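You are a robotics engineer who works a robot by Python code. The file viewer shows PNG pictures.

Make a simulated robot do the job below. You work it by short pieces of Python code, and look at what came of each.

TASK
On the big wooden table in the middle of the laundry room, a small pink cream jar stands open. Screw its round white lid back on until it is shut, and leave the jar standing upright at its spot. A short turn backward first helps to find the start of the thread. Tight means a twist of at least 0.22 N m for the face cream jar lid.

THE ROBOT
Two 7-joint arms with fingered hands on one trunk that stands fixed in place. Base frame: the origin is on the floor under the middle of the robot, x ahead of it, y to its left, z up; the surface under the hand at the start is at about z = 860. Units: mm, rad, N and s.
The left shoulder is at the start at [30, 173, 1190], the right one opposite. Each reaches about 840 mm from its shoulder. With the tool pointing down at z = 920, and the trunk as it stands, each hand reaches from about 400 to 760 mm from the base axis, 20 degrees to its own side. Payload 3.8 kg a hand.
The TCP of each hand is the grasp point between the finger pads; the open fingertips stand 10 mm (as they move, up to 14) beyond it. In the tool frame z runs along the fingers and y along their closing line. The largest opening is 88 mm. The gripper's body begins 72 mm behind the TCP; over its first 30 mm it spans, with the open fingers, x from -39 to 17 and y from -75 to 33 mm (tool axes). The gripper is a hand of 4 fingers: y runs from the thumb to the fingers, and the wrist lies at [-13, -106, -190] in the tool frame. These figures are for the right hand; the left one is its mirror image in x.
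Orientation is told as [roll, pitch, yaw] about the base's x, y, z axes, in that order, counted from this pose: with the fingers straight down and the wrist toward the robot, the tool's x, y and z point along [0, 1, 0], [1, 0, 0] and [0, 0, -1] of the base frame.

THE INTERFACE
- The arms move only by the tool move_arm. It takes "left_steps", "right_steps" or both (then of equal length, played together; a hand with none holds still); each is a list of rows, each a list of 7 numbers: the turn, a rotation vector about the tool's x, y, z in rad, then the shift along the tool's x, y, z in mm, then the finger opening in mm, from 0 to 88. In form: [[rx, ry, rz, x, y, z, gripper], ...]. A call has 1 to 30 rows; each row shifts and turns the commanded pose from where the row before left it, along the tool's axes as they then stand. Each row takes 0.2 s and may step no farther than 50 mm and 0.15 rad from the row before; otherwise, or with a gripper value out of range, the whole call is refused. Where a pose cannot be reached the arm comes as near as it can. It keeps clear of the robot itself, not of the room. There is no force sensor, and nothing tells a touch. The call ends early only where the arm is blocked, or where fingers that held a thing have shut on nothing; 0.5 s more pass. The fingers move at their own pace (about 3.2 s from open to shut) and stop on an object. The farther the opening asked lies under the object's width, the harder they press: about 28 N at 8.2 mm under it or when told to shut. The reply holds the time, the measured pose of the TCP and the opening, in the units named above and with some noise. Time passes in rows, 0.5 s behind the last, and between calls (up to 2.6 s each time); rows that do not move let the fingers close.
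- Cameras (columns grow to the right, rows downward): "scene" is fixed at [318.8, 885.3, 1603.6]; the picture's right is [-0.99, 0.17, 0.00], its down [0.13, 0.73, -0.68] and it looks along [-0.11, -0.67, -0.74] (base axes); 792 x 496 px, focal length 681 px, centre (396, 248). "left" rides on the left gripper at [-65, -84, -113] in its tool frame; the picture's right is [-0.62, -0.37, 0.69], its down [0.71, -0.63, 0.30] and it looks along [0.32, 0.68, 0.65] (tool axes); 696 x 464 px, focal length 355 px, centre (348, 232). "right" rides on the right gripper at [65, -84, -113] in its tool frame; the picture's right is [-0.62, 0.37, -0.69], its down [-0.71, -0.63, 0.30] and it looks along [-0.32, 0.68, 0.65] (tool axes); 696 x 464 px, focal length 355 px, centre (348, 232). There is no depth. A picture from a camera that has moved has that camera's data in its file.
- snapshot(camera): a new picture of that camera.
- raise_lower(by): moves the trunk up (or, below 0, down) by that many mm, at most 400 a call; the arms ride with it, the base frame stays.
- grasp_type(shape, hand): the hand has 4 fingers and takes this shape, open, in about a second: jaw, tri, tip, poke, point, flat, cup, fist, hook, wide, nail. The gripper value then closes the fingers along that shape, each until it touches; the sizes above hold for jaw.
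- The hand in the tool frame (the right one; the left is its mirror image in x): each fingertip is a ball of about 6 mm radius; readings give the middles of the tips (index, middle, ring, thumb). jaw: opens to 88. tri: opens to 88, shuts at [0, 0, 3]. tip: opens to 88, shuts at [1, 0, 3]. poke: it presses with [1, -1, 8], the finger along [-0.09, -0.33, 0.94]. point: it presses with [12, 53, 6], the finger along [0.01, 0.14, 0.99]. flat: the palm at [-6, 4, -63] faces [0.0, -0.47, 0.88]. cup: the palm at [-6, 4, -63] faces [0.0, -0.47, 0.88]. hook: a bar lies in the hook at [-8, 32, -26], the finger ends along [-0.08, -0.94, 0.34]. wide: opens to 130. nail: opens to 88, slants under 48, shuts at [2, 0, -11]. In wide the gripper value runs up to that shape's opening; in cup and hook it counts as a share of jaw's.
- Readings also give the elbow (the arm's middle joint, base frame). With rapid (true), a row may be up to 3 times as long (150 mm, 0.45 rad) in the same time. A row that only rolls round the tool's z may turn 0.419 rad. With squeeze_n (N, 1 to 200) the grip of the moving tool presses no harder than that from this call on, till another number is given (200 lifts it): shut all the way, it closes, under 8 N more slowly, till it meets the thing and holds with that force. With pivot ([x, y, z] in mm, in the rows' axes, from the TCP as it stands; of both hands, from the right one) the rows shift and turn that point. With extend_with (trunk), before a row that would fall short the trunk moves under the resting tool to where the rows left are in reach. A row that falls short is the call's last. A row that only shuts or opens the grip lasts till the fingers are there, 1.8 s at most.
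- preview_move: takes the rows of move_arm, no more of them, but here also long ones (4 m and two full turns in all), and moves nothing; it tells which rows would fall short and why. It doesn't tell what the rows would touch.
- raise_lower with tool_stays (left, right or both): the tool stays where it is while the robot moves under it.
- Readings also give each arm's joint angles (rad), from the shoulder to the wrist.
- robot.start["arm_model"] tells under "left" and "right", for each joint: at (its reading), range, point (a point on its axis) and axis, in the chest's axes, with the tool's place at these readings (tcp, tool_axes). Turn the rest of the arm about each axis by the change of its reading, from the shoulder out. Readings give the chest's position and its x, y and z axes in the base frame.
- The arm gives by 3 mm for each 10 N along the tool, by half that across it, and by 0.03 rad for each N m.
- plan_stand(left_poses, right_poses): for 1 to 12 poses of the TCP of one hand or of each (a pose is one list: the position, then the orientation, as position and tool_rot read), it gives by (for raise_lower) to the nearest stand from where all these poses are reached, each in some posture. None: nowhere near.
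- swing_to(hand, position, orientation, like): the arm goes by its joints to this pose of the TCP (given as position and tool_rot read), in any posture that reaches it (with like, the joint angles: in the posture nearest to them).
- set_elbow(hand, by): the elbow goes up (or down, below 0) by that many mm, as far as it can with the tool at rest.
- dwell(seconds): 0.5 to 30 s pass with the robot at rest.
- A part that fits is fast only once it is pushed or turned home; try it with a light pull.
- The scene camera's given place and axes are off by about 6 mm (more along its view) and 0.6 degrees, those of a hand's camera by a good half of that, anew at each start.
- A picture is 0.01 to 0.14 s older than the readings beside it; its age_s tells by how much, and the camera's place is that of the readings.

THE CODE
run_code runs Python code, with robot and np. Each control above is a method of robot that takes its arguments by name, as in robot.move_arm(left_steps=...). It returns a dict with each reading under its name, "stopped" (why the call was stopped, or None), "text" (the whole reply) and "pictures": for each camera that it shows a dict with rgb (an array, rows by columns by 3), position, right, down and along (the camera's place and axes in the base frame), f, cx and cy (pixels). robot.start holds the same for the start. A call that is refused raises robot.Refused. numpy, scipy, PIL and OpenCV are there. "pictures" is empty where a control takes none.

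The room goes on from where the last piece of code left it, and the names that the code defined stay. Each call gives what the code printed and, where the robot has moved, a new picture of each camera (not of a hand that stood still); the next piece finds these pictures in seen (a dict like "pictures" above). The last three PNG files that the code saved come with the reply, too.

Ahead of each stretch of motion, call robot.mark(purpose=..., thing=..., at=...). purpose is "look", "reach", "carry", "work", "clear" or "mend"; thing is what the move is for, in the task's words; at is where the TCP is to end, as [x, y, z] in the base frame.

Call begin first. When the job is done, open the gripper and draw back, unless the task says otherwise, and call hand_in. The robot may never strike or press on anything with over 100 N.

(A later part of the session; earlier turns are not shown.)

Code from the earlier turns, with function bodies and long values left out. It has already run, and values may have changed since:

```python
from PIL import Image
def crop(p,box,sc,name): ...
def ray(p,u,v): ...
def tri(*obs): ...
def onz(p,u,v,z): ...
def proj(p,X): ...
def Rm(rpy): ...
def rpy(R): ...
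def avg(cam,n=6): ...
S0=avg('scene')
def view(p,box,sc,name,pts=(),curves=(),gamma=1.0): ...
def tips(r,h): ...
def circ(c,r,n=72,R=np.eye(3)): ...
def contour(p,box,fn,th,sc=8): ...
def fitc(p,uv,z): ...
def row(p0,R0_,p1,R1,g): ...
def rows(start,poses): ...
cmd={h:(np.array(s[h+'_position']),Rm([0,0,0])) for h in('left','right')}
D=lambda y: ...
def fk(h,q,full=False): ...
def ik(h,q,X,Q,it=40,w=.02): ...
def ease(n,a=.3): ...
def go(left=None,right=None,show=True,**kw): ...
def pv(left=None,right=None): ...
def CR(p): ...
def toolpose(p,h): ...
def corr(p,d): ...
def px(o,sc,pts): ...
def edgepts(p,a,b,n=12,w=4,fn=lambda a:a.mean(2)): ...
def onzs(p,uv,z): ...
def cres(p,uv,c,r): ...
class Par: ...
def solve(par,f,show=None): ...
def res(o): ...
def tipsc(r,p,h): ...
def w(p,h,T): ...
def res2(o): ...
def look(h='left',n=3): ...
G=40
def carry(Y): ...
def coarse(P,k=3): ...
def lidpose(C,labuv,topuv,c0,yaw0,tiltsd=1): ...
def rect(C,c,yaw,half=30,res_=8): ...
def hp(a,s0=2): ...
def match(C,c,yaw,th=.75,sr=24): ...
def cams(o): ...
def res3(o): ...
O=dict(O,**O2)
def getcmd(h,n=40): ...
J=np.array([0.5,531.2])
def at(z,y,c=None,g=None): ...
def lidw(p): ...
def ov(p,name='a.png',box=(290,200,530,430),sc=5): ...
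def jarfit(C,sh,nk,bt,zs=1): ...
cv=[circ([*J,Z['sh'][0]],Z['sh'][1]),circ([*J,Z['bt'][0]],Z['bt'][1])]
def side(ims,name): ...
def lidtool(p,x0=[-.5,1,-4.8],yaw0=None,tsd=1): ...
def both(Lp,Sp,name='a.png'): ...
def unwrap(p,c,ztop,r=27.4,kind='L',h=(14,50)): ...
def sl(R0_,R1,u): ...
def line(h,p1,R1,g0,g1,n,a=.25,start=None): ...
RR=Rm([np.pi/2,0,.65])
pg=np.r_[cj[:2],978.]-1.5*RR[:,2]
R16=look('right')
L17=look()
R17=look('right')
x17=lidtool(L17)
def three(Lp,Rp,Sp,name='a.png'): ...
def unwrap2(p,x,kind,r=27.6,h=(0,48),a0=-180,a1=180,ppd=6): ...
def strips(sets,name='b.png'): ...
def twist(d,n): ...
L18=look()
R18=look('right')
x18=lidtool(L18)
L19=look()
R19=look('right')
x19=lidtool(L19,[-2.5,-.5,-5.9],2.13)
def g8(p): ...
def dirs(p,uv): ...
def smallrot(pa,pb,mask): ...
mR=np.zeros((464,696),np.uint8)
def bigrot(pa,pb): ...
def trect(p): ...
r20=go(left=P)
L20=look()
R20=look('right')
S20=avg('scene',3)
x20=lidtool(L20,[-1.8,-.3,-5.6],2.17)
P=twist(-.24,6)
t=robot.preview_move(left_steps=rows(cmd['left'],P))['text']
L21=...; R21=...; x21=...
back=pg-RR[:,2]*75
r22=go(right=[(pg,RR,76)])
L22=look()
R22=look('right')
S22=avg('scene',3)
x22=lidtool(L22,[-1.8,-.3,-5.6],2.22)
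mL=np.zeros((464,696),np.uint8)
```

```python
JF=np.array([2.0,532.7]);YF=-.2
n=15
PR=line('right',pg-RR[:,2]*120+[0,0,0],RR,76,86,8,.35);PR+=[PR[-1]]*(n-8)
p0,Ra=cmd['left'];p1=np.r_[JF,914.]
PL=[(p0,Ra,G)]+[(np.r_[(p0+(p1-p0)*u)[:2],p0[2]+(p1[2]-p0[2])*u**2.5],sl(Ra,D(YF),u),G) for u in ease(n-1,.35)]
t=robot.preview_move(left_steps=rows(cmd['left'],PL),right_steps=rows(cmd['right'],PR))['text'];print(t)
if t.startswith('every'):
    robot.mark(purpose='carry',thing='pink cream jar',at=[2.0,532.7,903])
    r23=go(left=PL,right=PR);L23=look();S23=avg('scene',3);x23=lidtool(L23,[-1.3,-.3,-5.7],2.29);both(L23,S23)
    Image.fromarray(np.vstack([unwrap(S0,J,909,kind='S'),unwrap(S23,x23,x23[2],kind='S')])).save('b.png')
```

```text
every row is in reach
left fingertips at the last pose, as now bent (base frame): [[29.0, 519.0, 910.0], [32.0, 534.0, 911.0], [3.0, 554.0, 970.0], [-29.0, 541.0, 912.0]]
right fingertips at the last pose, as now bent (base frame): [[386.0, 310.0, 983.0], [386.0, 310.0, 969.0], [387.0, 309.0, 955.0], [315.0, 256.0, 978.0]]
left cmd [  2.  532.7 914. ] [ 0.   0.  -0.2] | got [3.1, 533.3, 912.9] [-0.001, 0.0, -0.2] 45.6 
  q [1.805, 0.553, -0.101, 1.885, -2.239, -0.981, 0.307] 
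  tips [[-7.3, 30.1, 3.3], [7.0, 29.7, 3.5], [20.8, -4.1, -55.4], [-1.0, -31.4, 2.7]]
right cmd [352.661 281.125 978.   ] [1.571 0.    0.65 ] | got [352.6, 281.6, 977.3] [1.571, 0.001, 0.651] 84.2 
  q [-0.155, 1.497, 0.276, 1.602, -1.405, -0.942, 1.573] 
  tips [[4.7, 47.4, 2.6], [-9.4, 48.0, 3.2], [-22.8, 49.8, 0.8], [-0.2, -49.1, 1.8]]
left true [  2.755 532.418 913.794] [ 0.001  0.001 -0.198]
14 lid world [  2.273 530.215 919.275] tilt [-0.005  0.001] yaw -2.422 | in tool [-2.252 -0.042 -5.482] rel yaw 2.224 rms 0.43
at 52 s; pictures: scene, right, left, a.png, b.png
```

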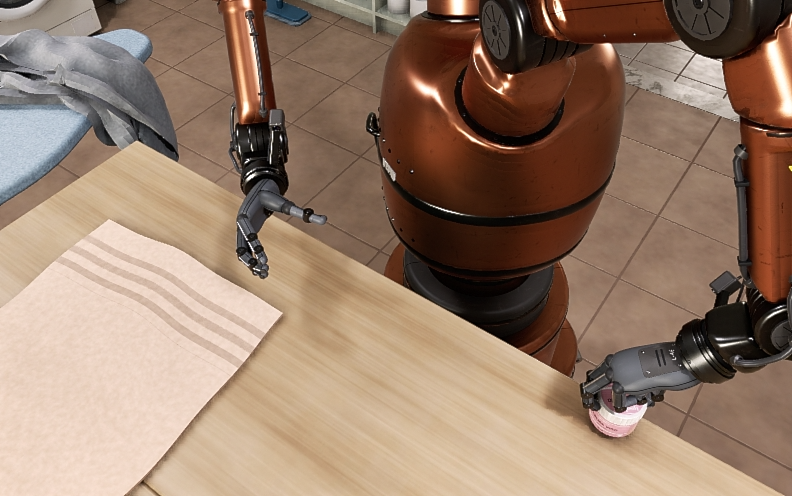

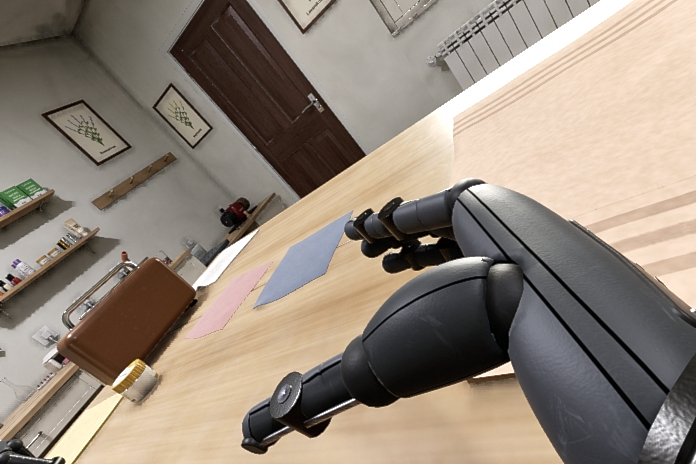

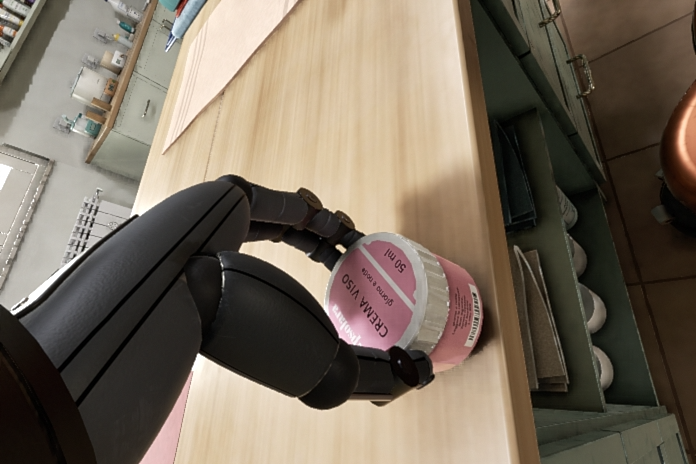

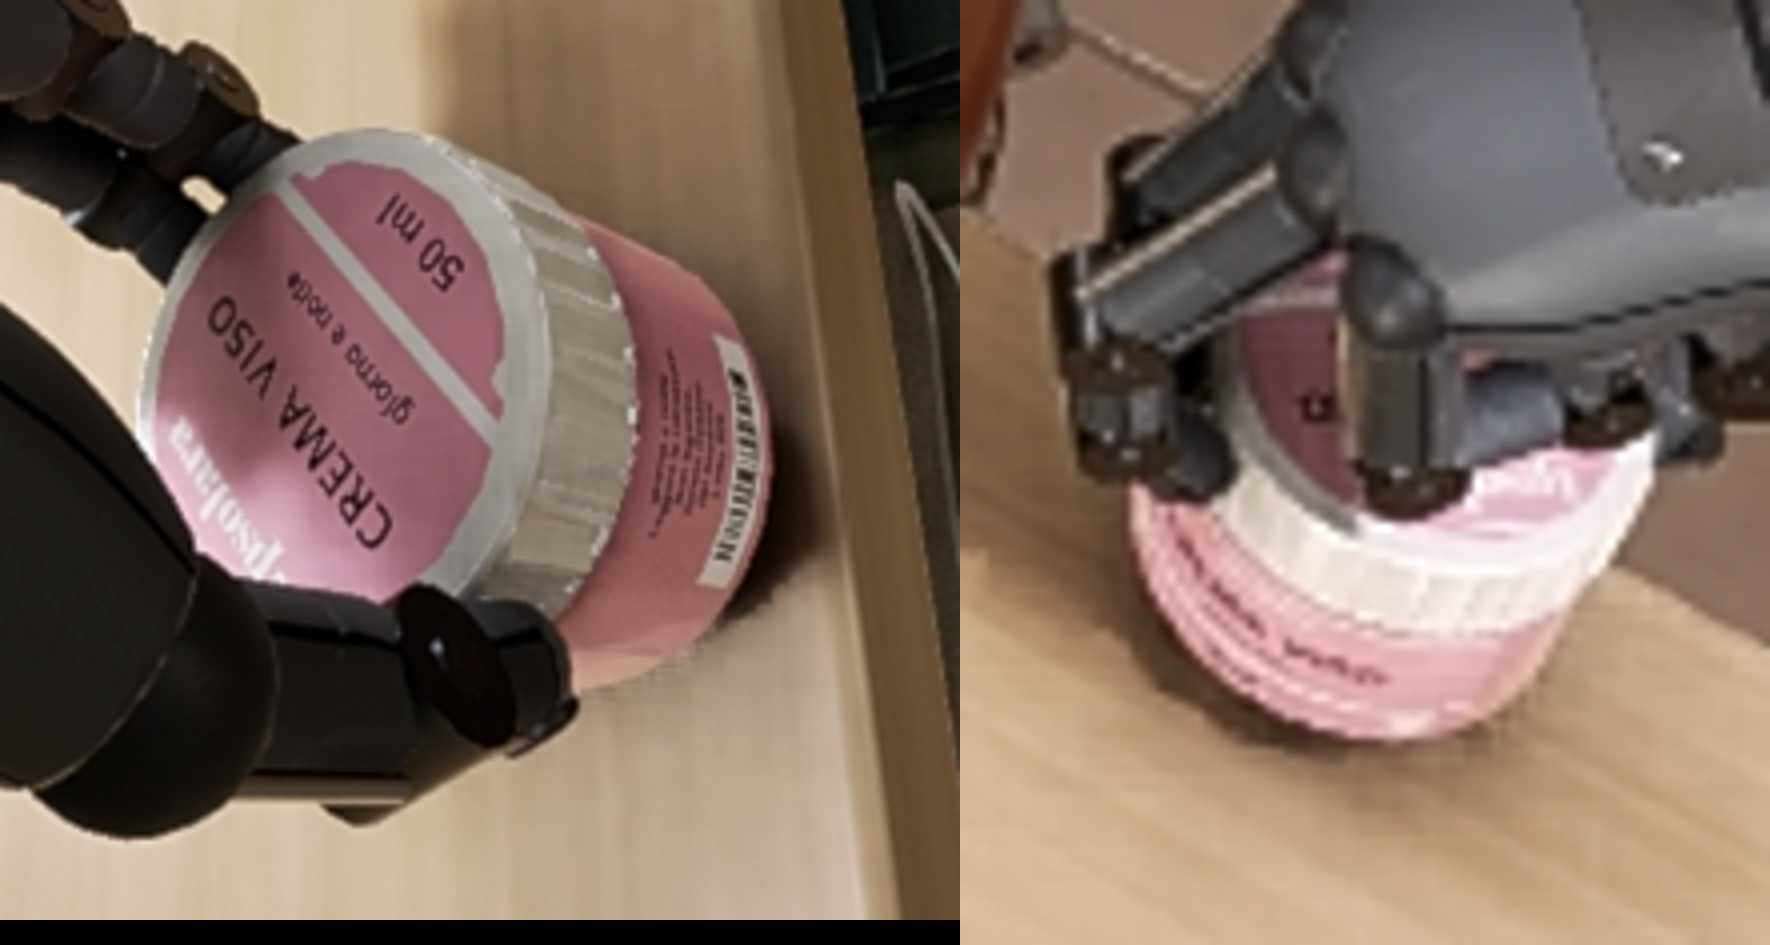

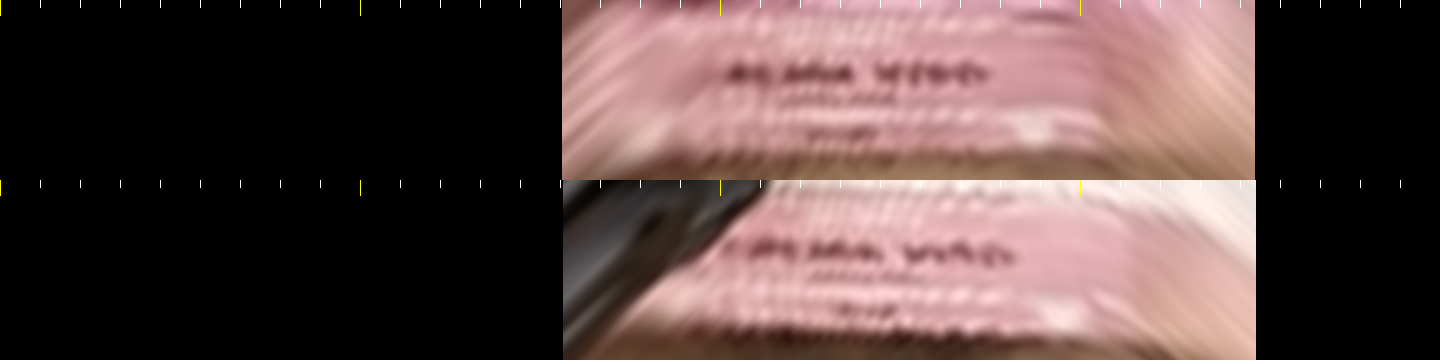

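```python
PL=line('left',[1.8,534.5,902.5],D(-.29),G,G,5,.4)
pv(left=PL)
r24=go(left=PL);L24=look();S24=avg('scene',3);x24=lidtool(L24,[-2,-.1,-5.7],2.24);both(L24,S24)
view(corr(S24,O['S']),(575,360,655,455),8,'b.png',curves=cv)
```

```text
every row is in reach
left fingertips at the last pose, as now bent (base frame): [[29.0, 519.0, 900.0], [32.0, 533.0, 899.0], [4.0, 555.0, 958.0], [-29.0, 542.0, 899.0]]
left cmd [  1.8 534.5 902.5] [ 0.    0.   -0.29] | got [2.5, 533.9, 903.4] [0.001, 0.002, -0.287] 45.6 
  q [1.785, 0.592, -0.105, 1.84, -2.292, -0.995, 0.284] 
  tips [[-7.3, 30.1, 3.3], [7.0, 29.7, 3.5], [20.8, -4.1, -55.4], [0.3, -32.0, 3.4]]
left true [  2.272 533.687 902.96 ] [-0.002  0.    -0.288]
13 lid world [  1.612 532.081 908.758] tilt [-0.001  0.002] yaw -2.531 | in tool [-1.737 -0.179 -5.795] rel yaw 2.243 rms 0.21
at 53 s; pictures: scene, left, a.png, b.png
```

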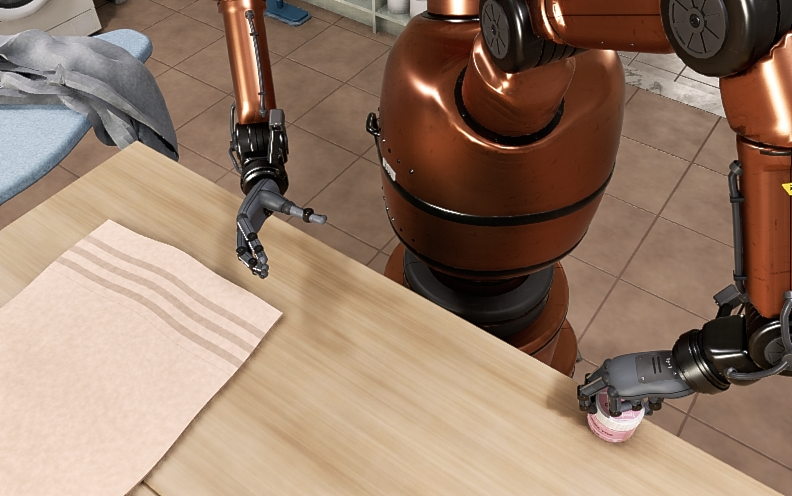

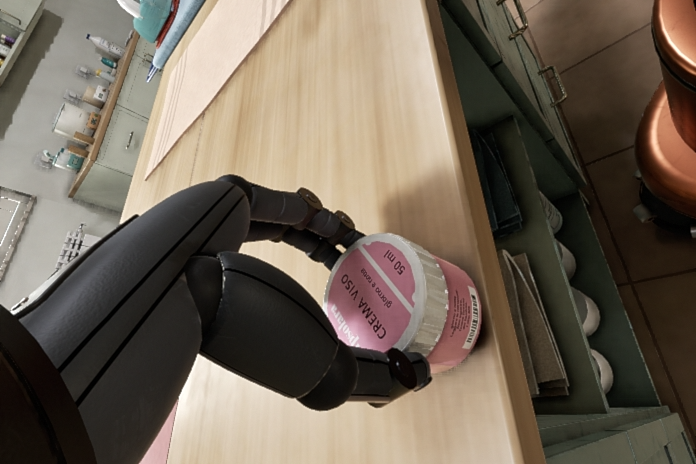

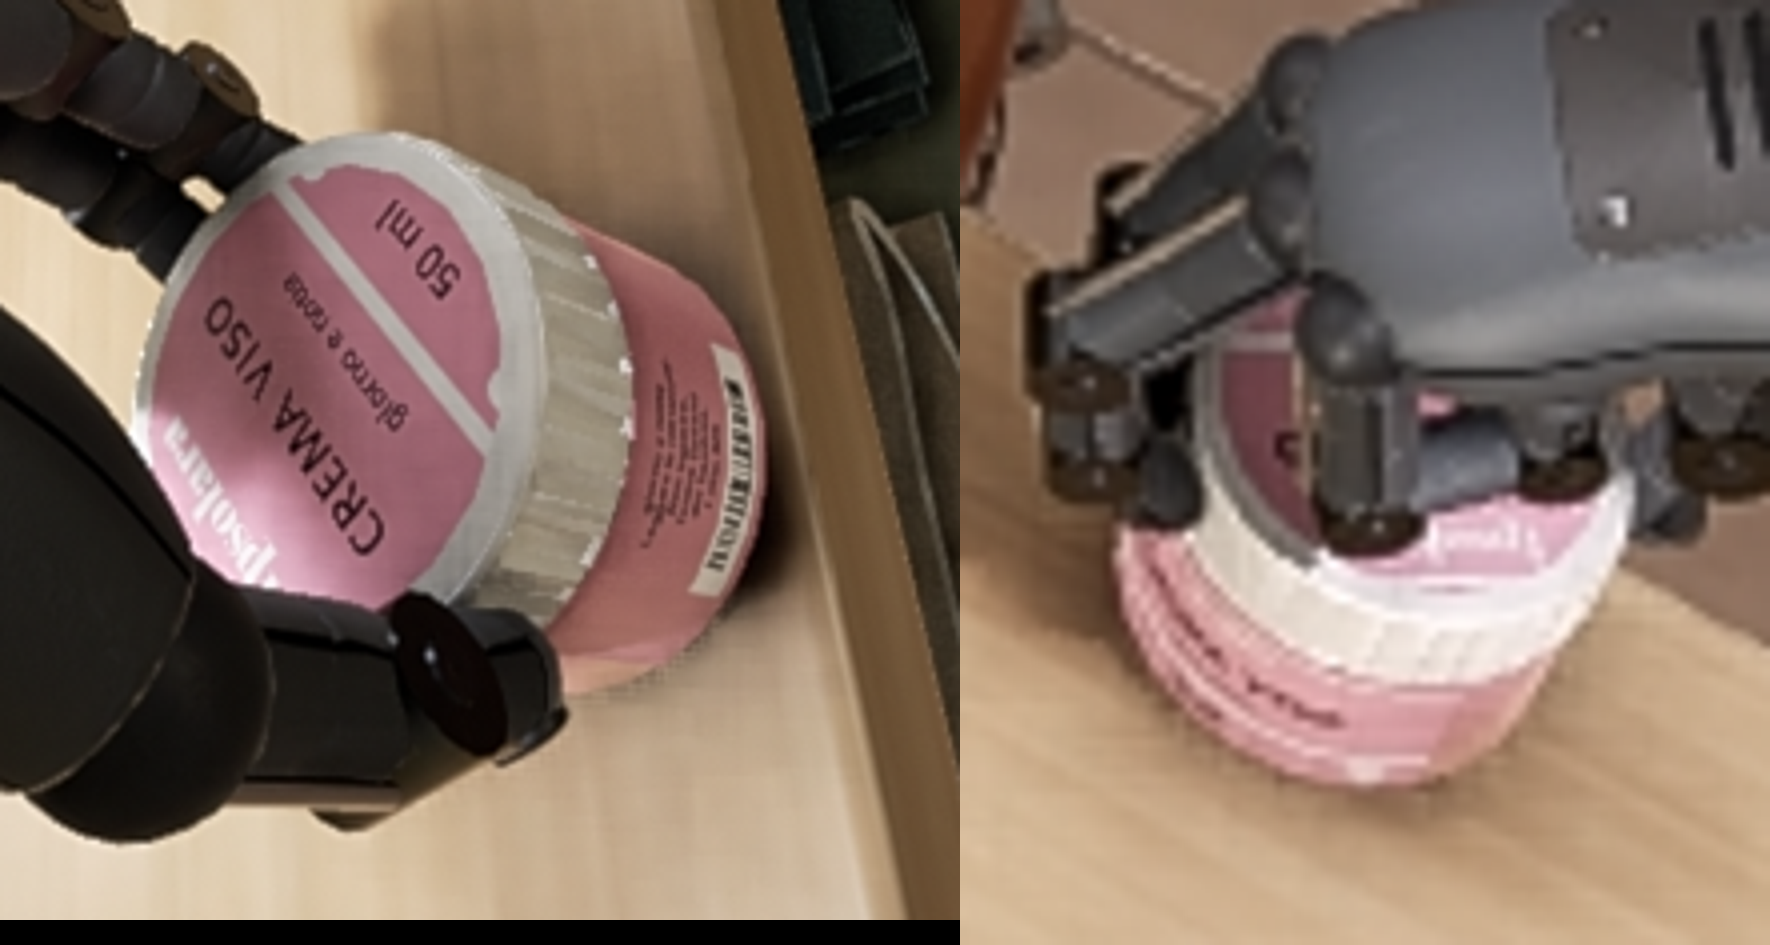

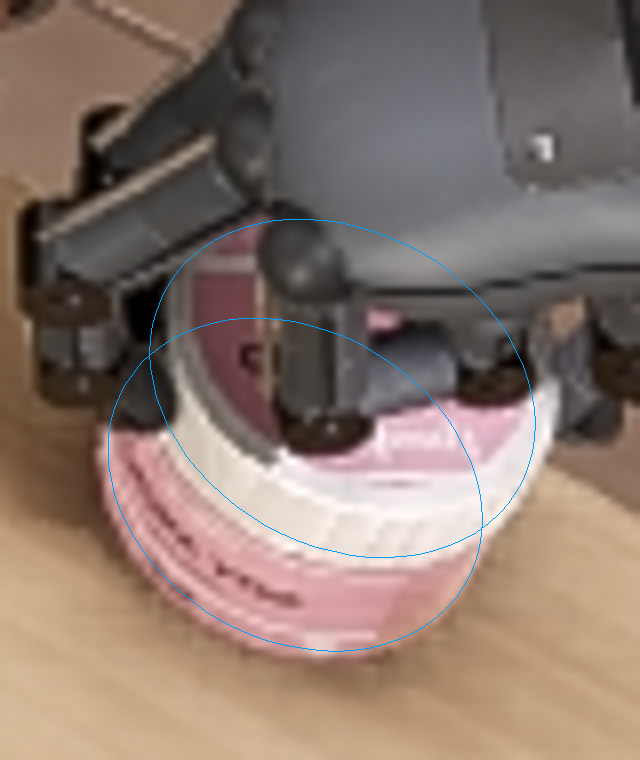

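```python
p,Ra=cmd['left'];up=p+[0,0,115]
robot.mark(purpose='clear',thing='pink cream jar',at=[float(v) for v in up])
PL=[(p,Ra,76)]+line('left',up,Ra,76,86,7,.4)
t=robot.preview_move(left_steps=rows(cmd['left'],PL))['text'];print(t)
if t.startswith('every'):
    r25=go(left=PL);L25=look();S25=avg('scene',4)
    a,b=toolpose(L25,'left');x25=lidtool(L25,b.T@(x24[:3]-a),2.24)
    side([view(S0,(575,360,655,455),7,None),view(S25,(575,360,655,455),7,None),view(L25,(420,260,600,420),4,None)],'a.png')
    Image.fromarray(np.vstack([unwrap2(Lp,x,'L',a0=-70,a1=50,ppd=8) for Lp,x in((L22,x22),(L24,x24),(L25,x25))])).save('b.png')
```

```text
every row is in reach
left fingertips at the last pose, as now bent (base frame): [[29.0, 519.0, 1015.0], [32.0, 533.0, 1015.0], [4.0, 556.0, 1074.0], [-28.0, 544.0, 1015.0]]
left cmd [   1.8  534.5 1017.5] [ 0.    0.   -0.29] | got [2.1, 534.0, 1017.2] [-0.001, 0.002, -0.286] 81.6 
  q [1.738, 0.305, -0.187, 1.887, -2.4, -1.183, 0.452] 
  tips [[-7.1, 45.0, 4.0], [6.8, 48.1, 2.8], [20.8, -5.2, -46.2], [-0.1, -48.8, 2.0]]
left true [   1.533  534.402 1018.099] [-0.002 -0.    -0.285]
15 lid world [  1.198 532.691 909.93 ] tilt [-0.002  0.   ] yaw -2.532 | in tool [ -1.539   0.137 108.172] rel yaw 2.247 rms 0.23
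at 56 s; pictures: scene, left, a.png, b.png
```

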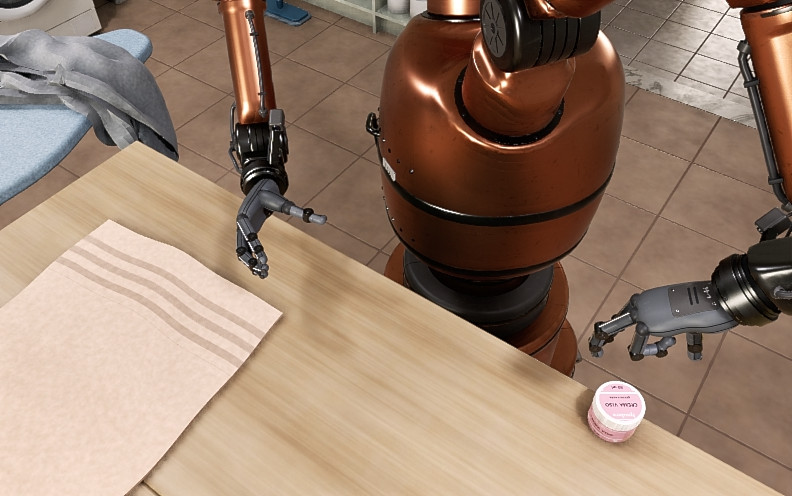

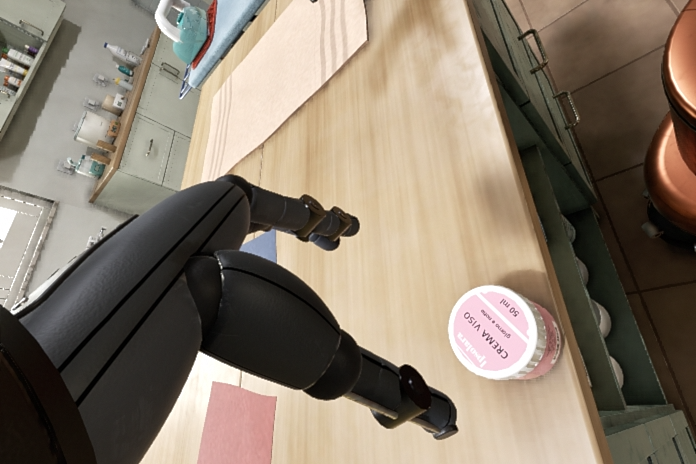

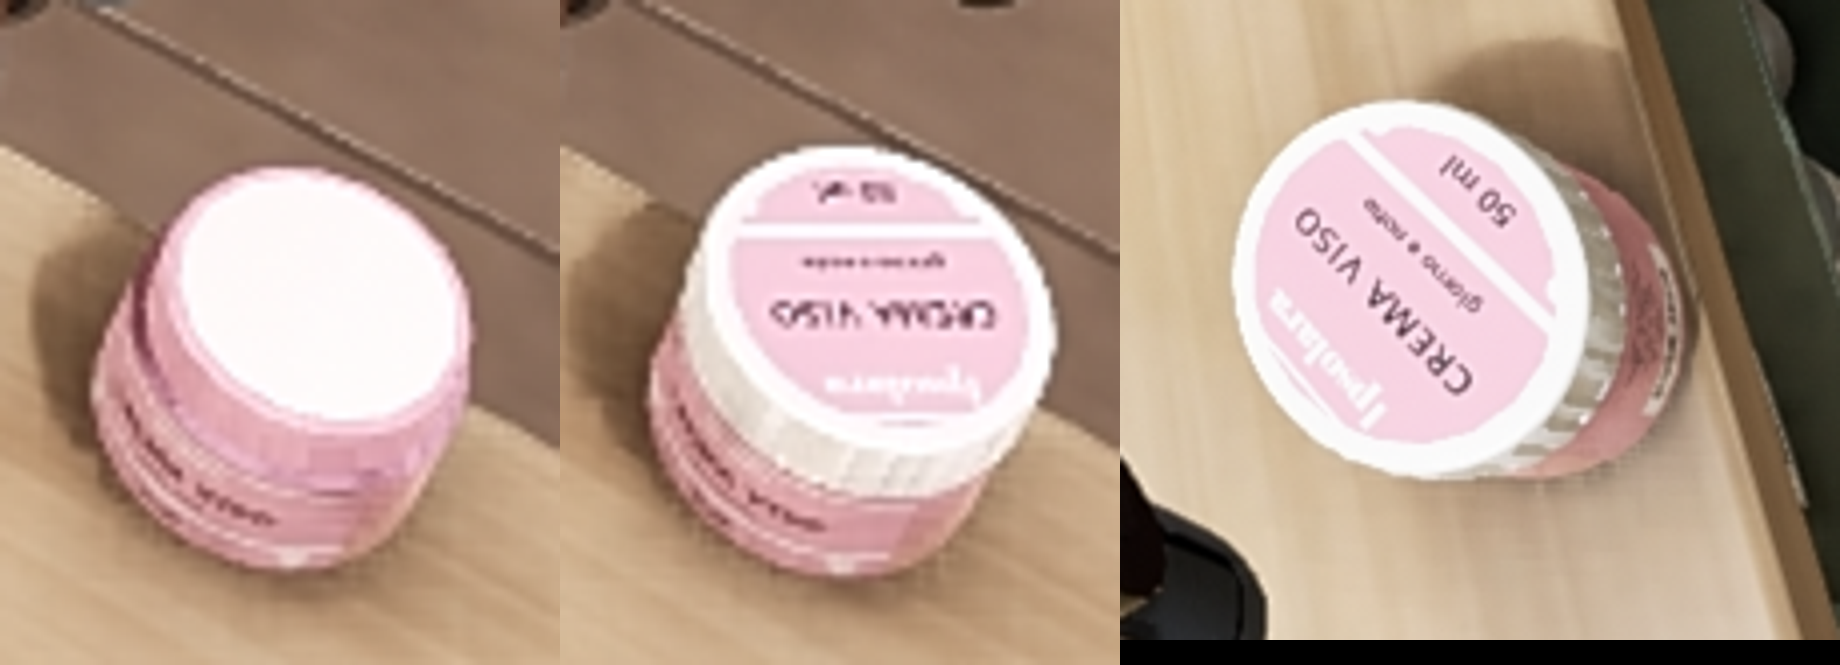

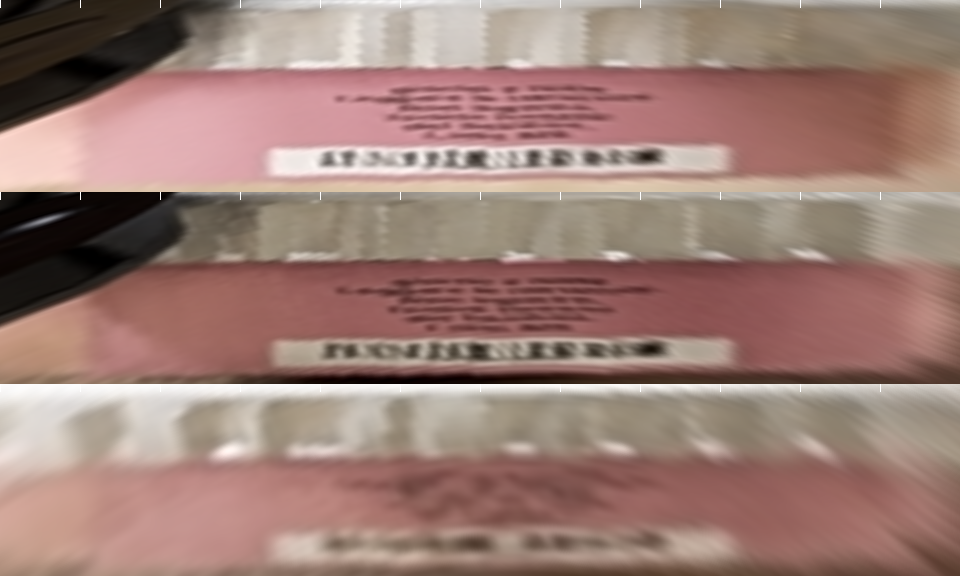

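Request:
hand_in()

```text
Handed in.
```

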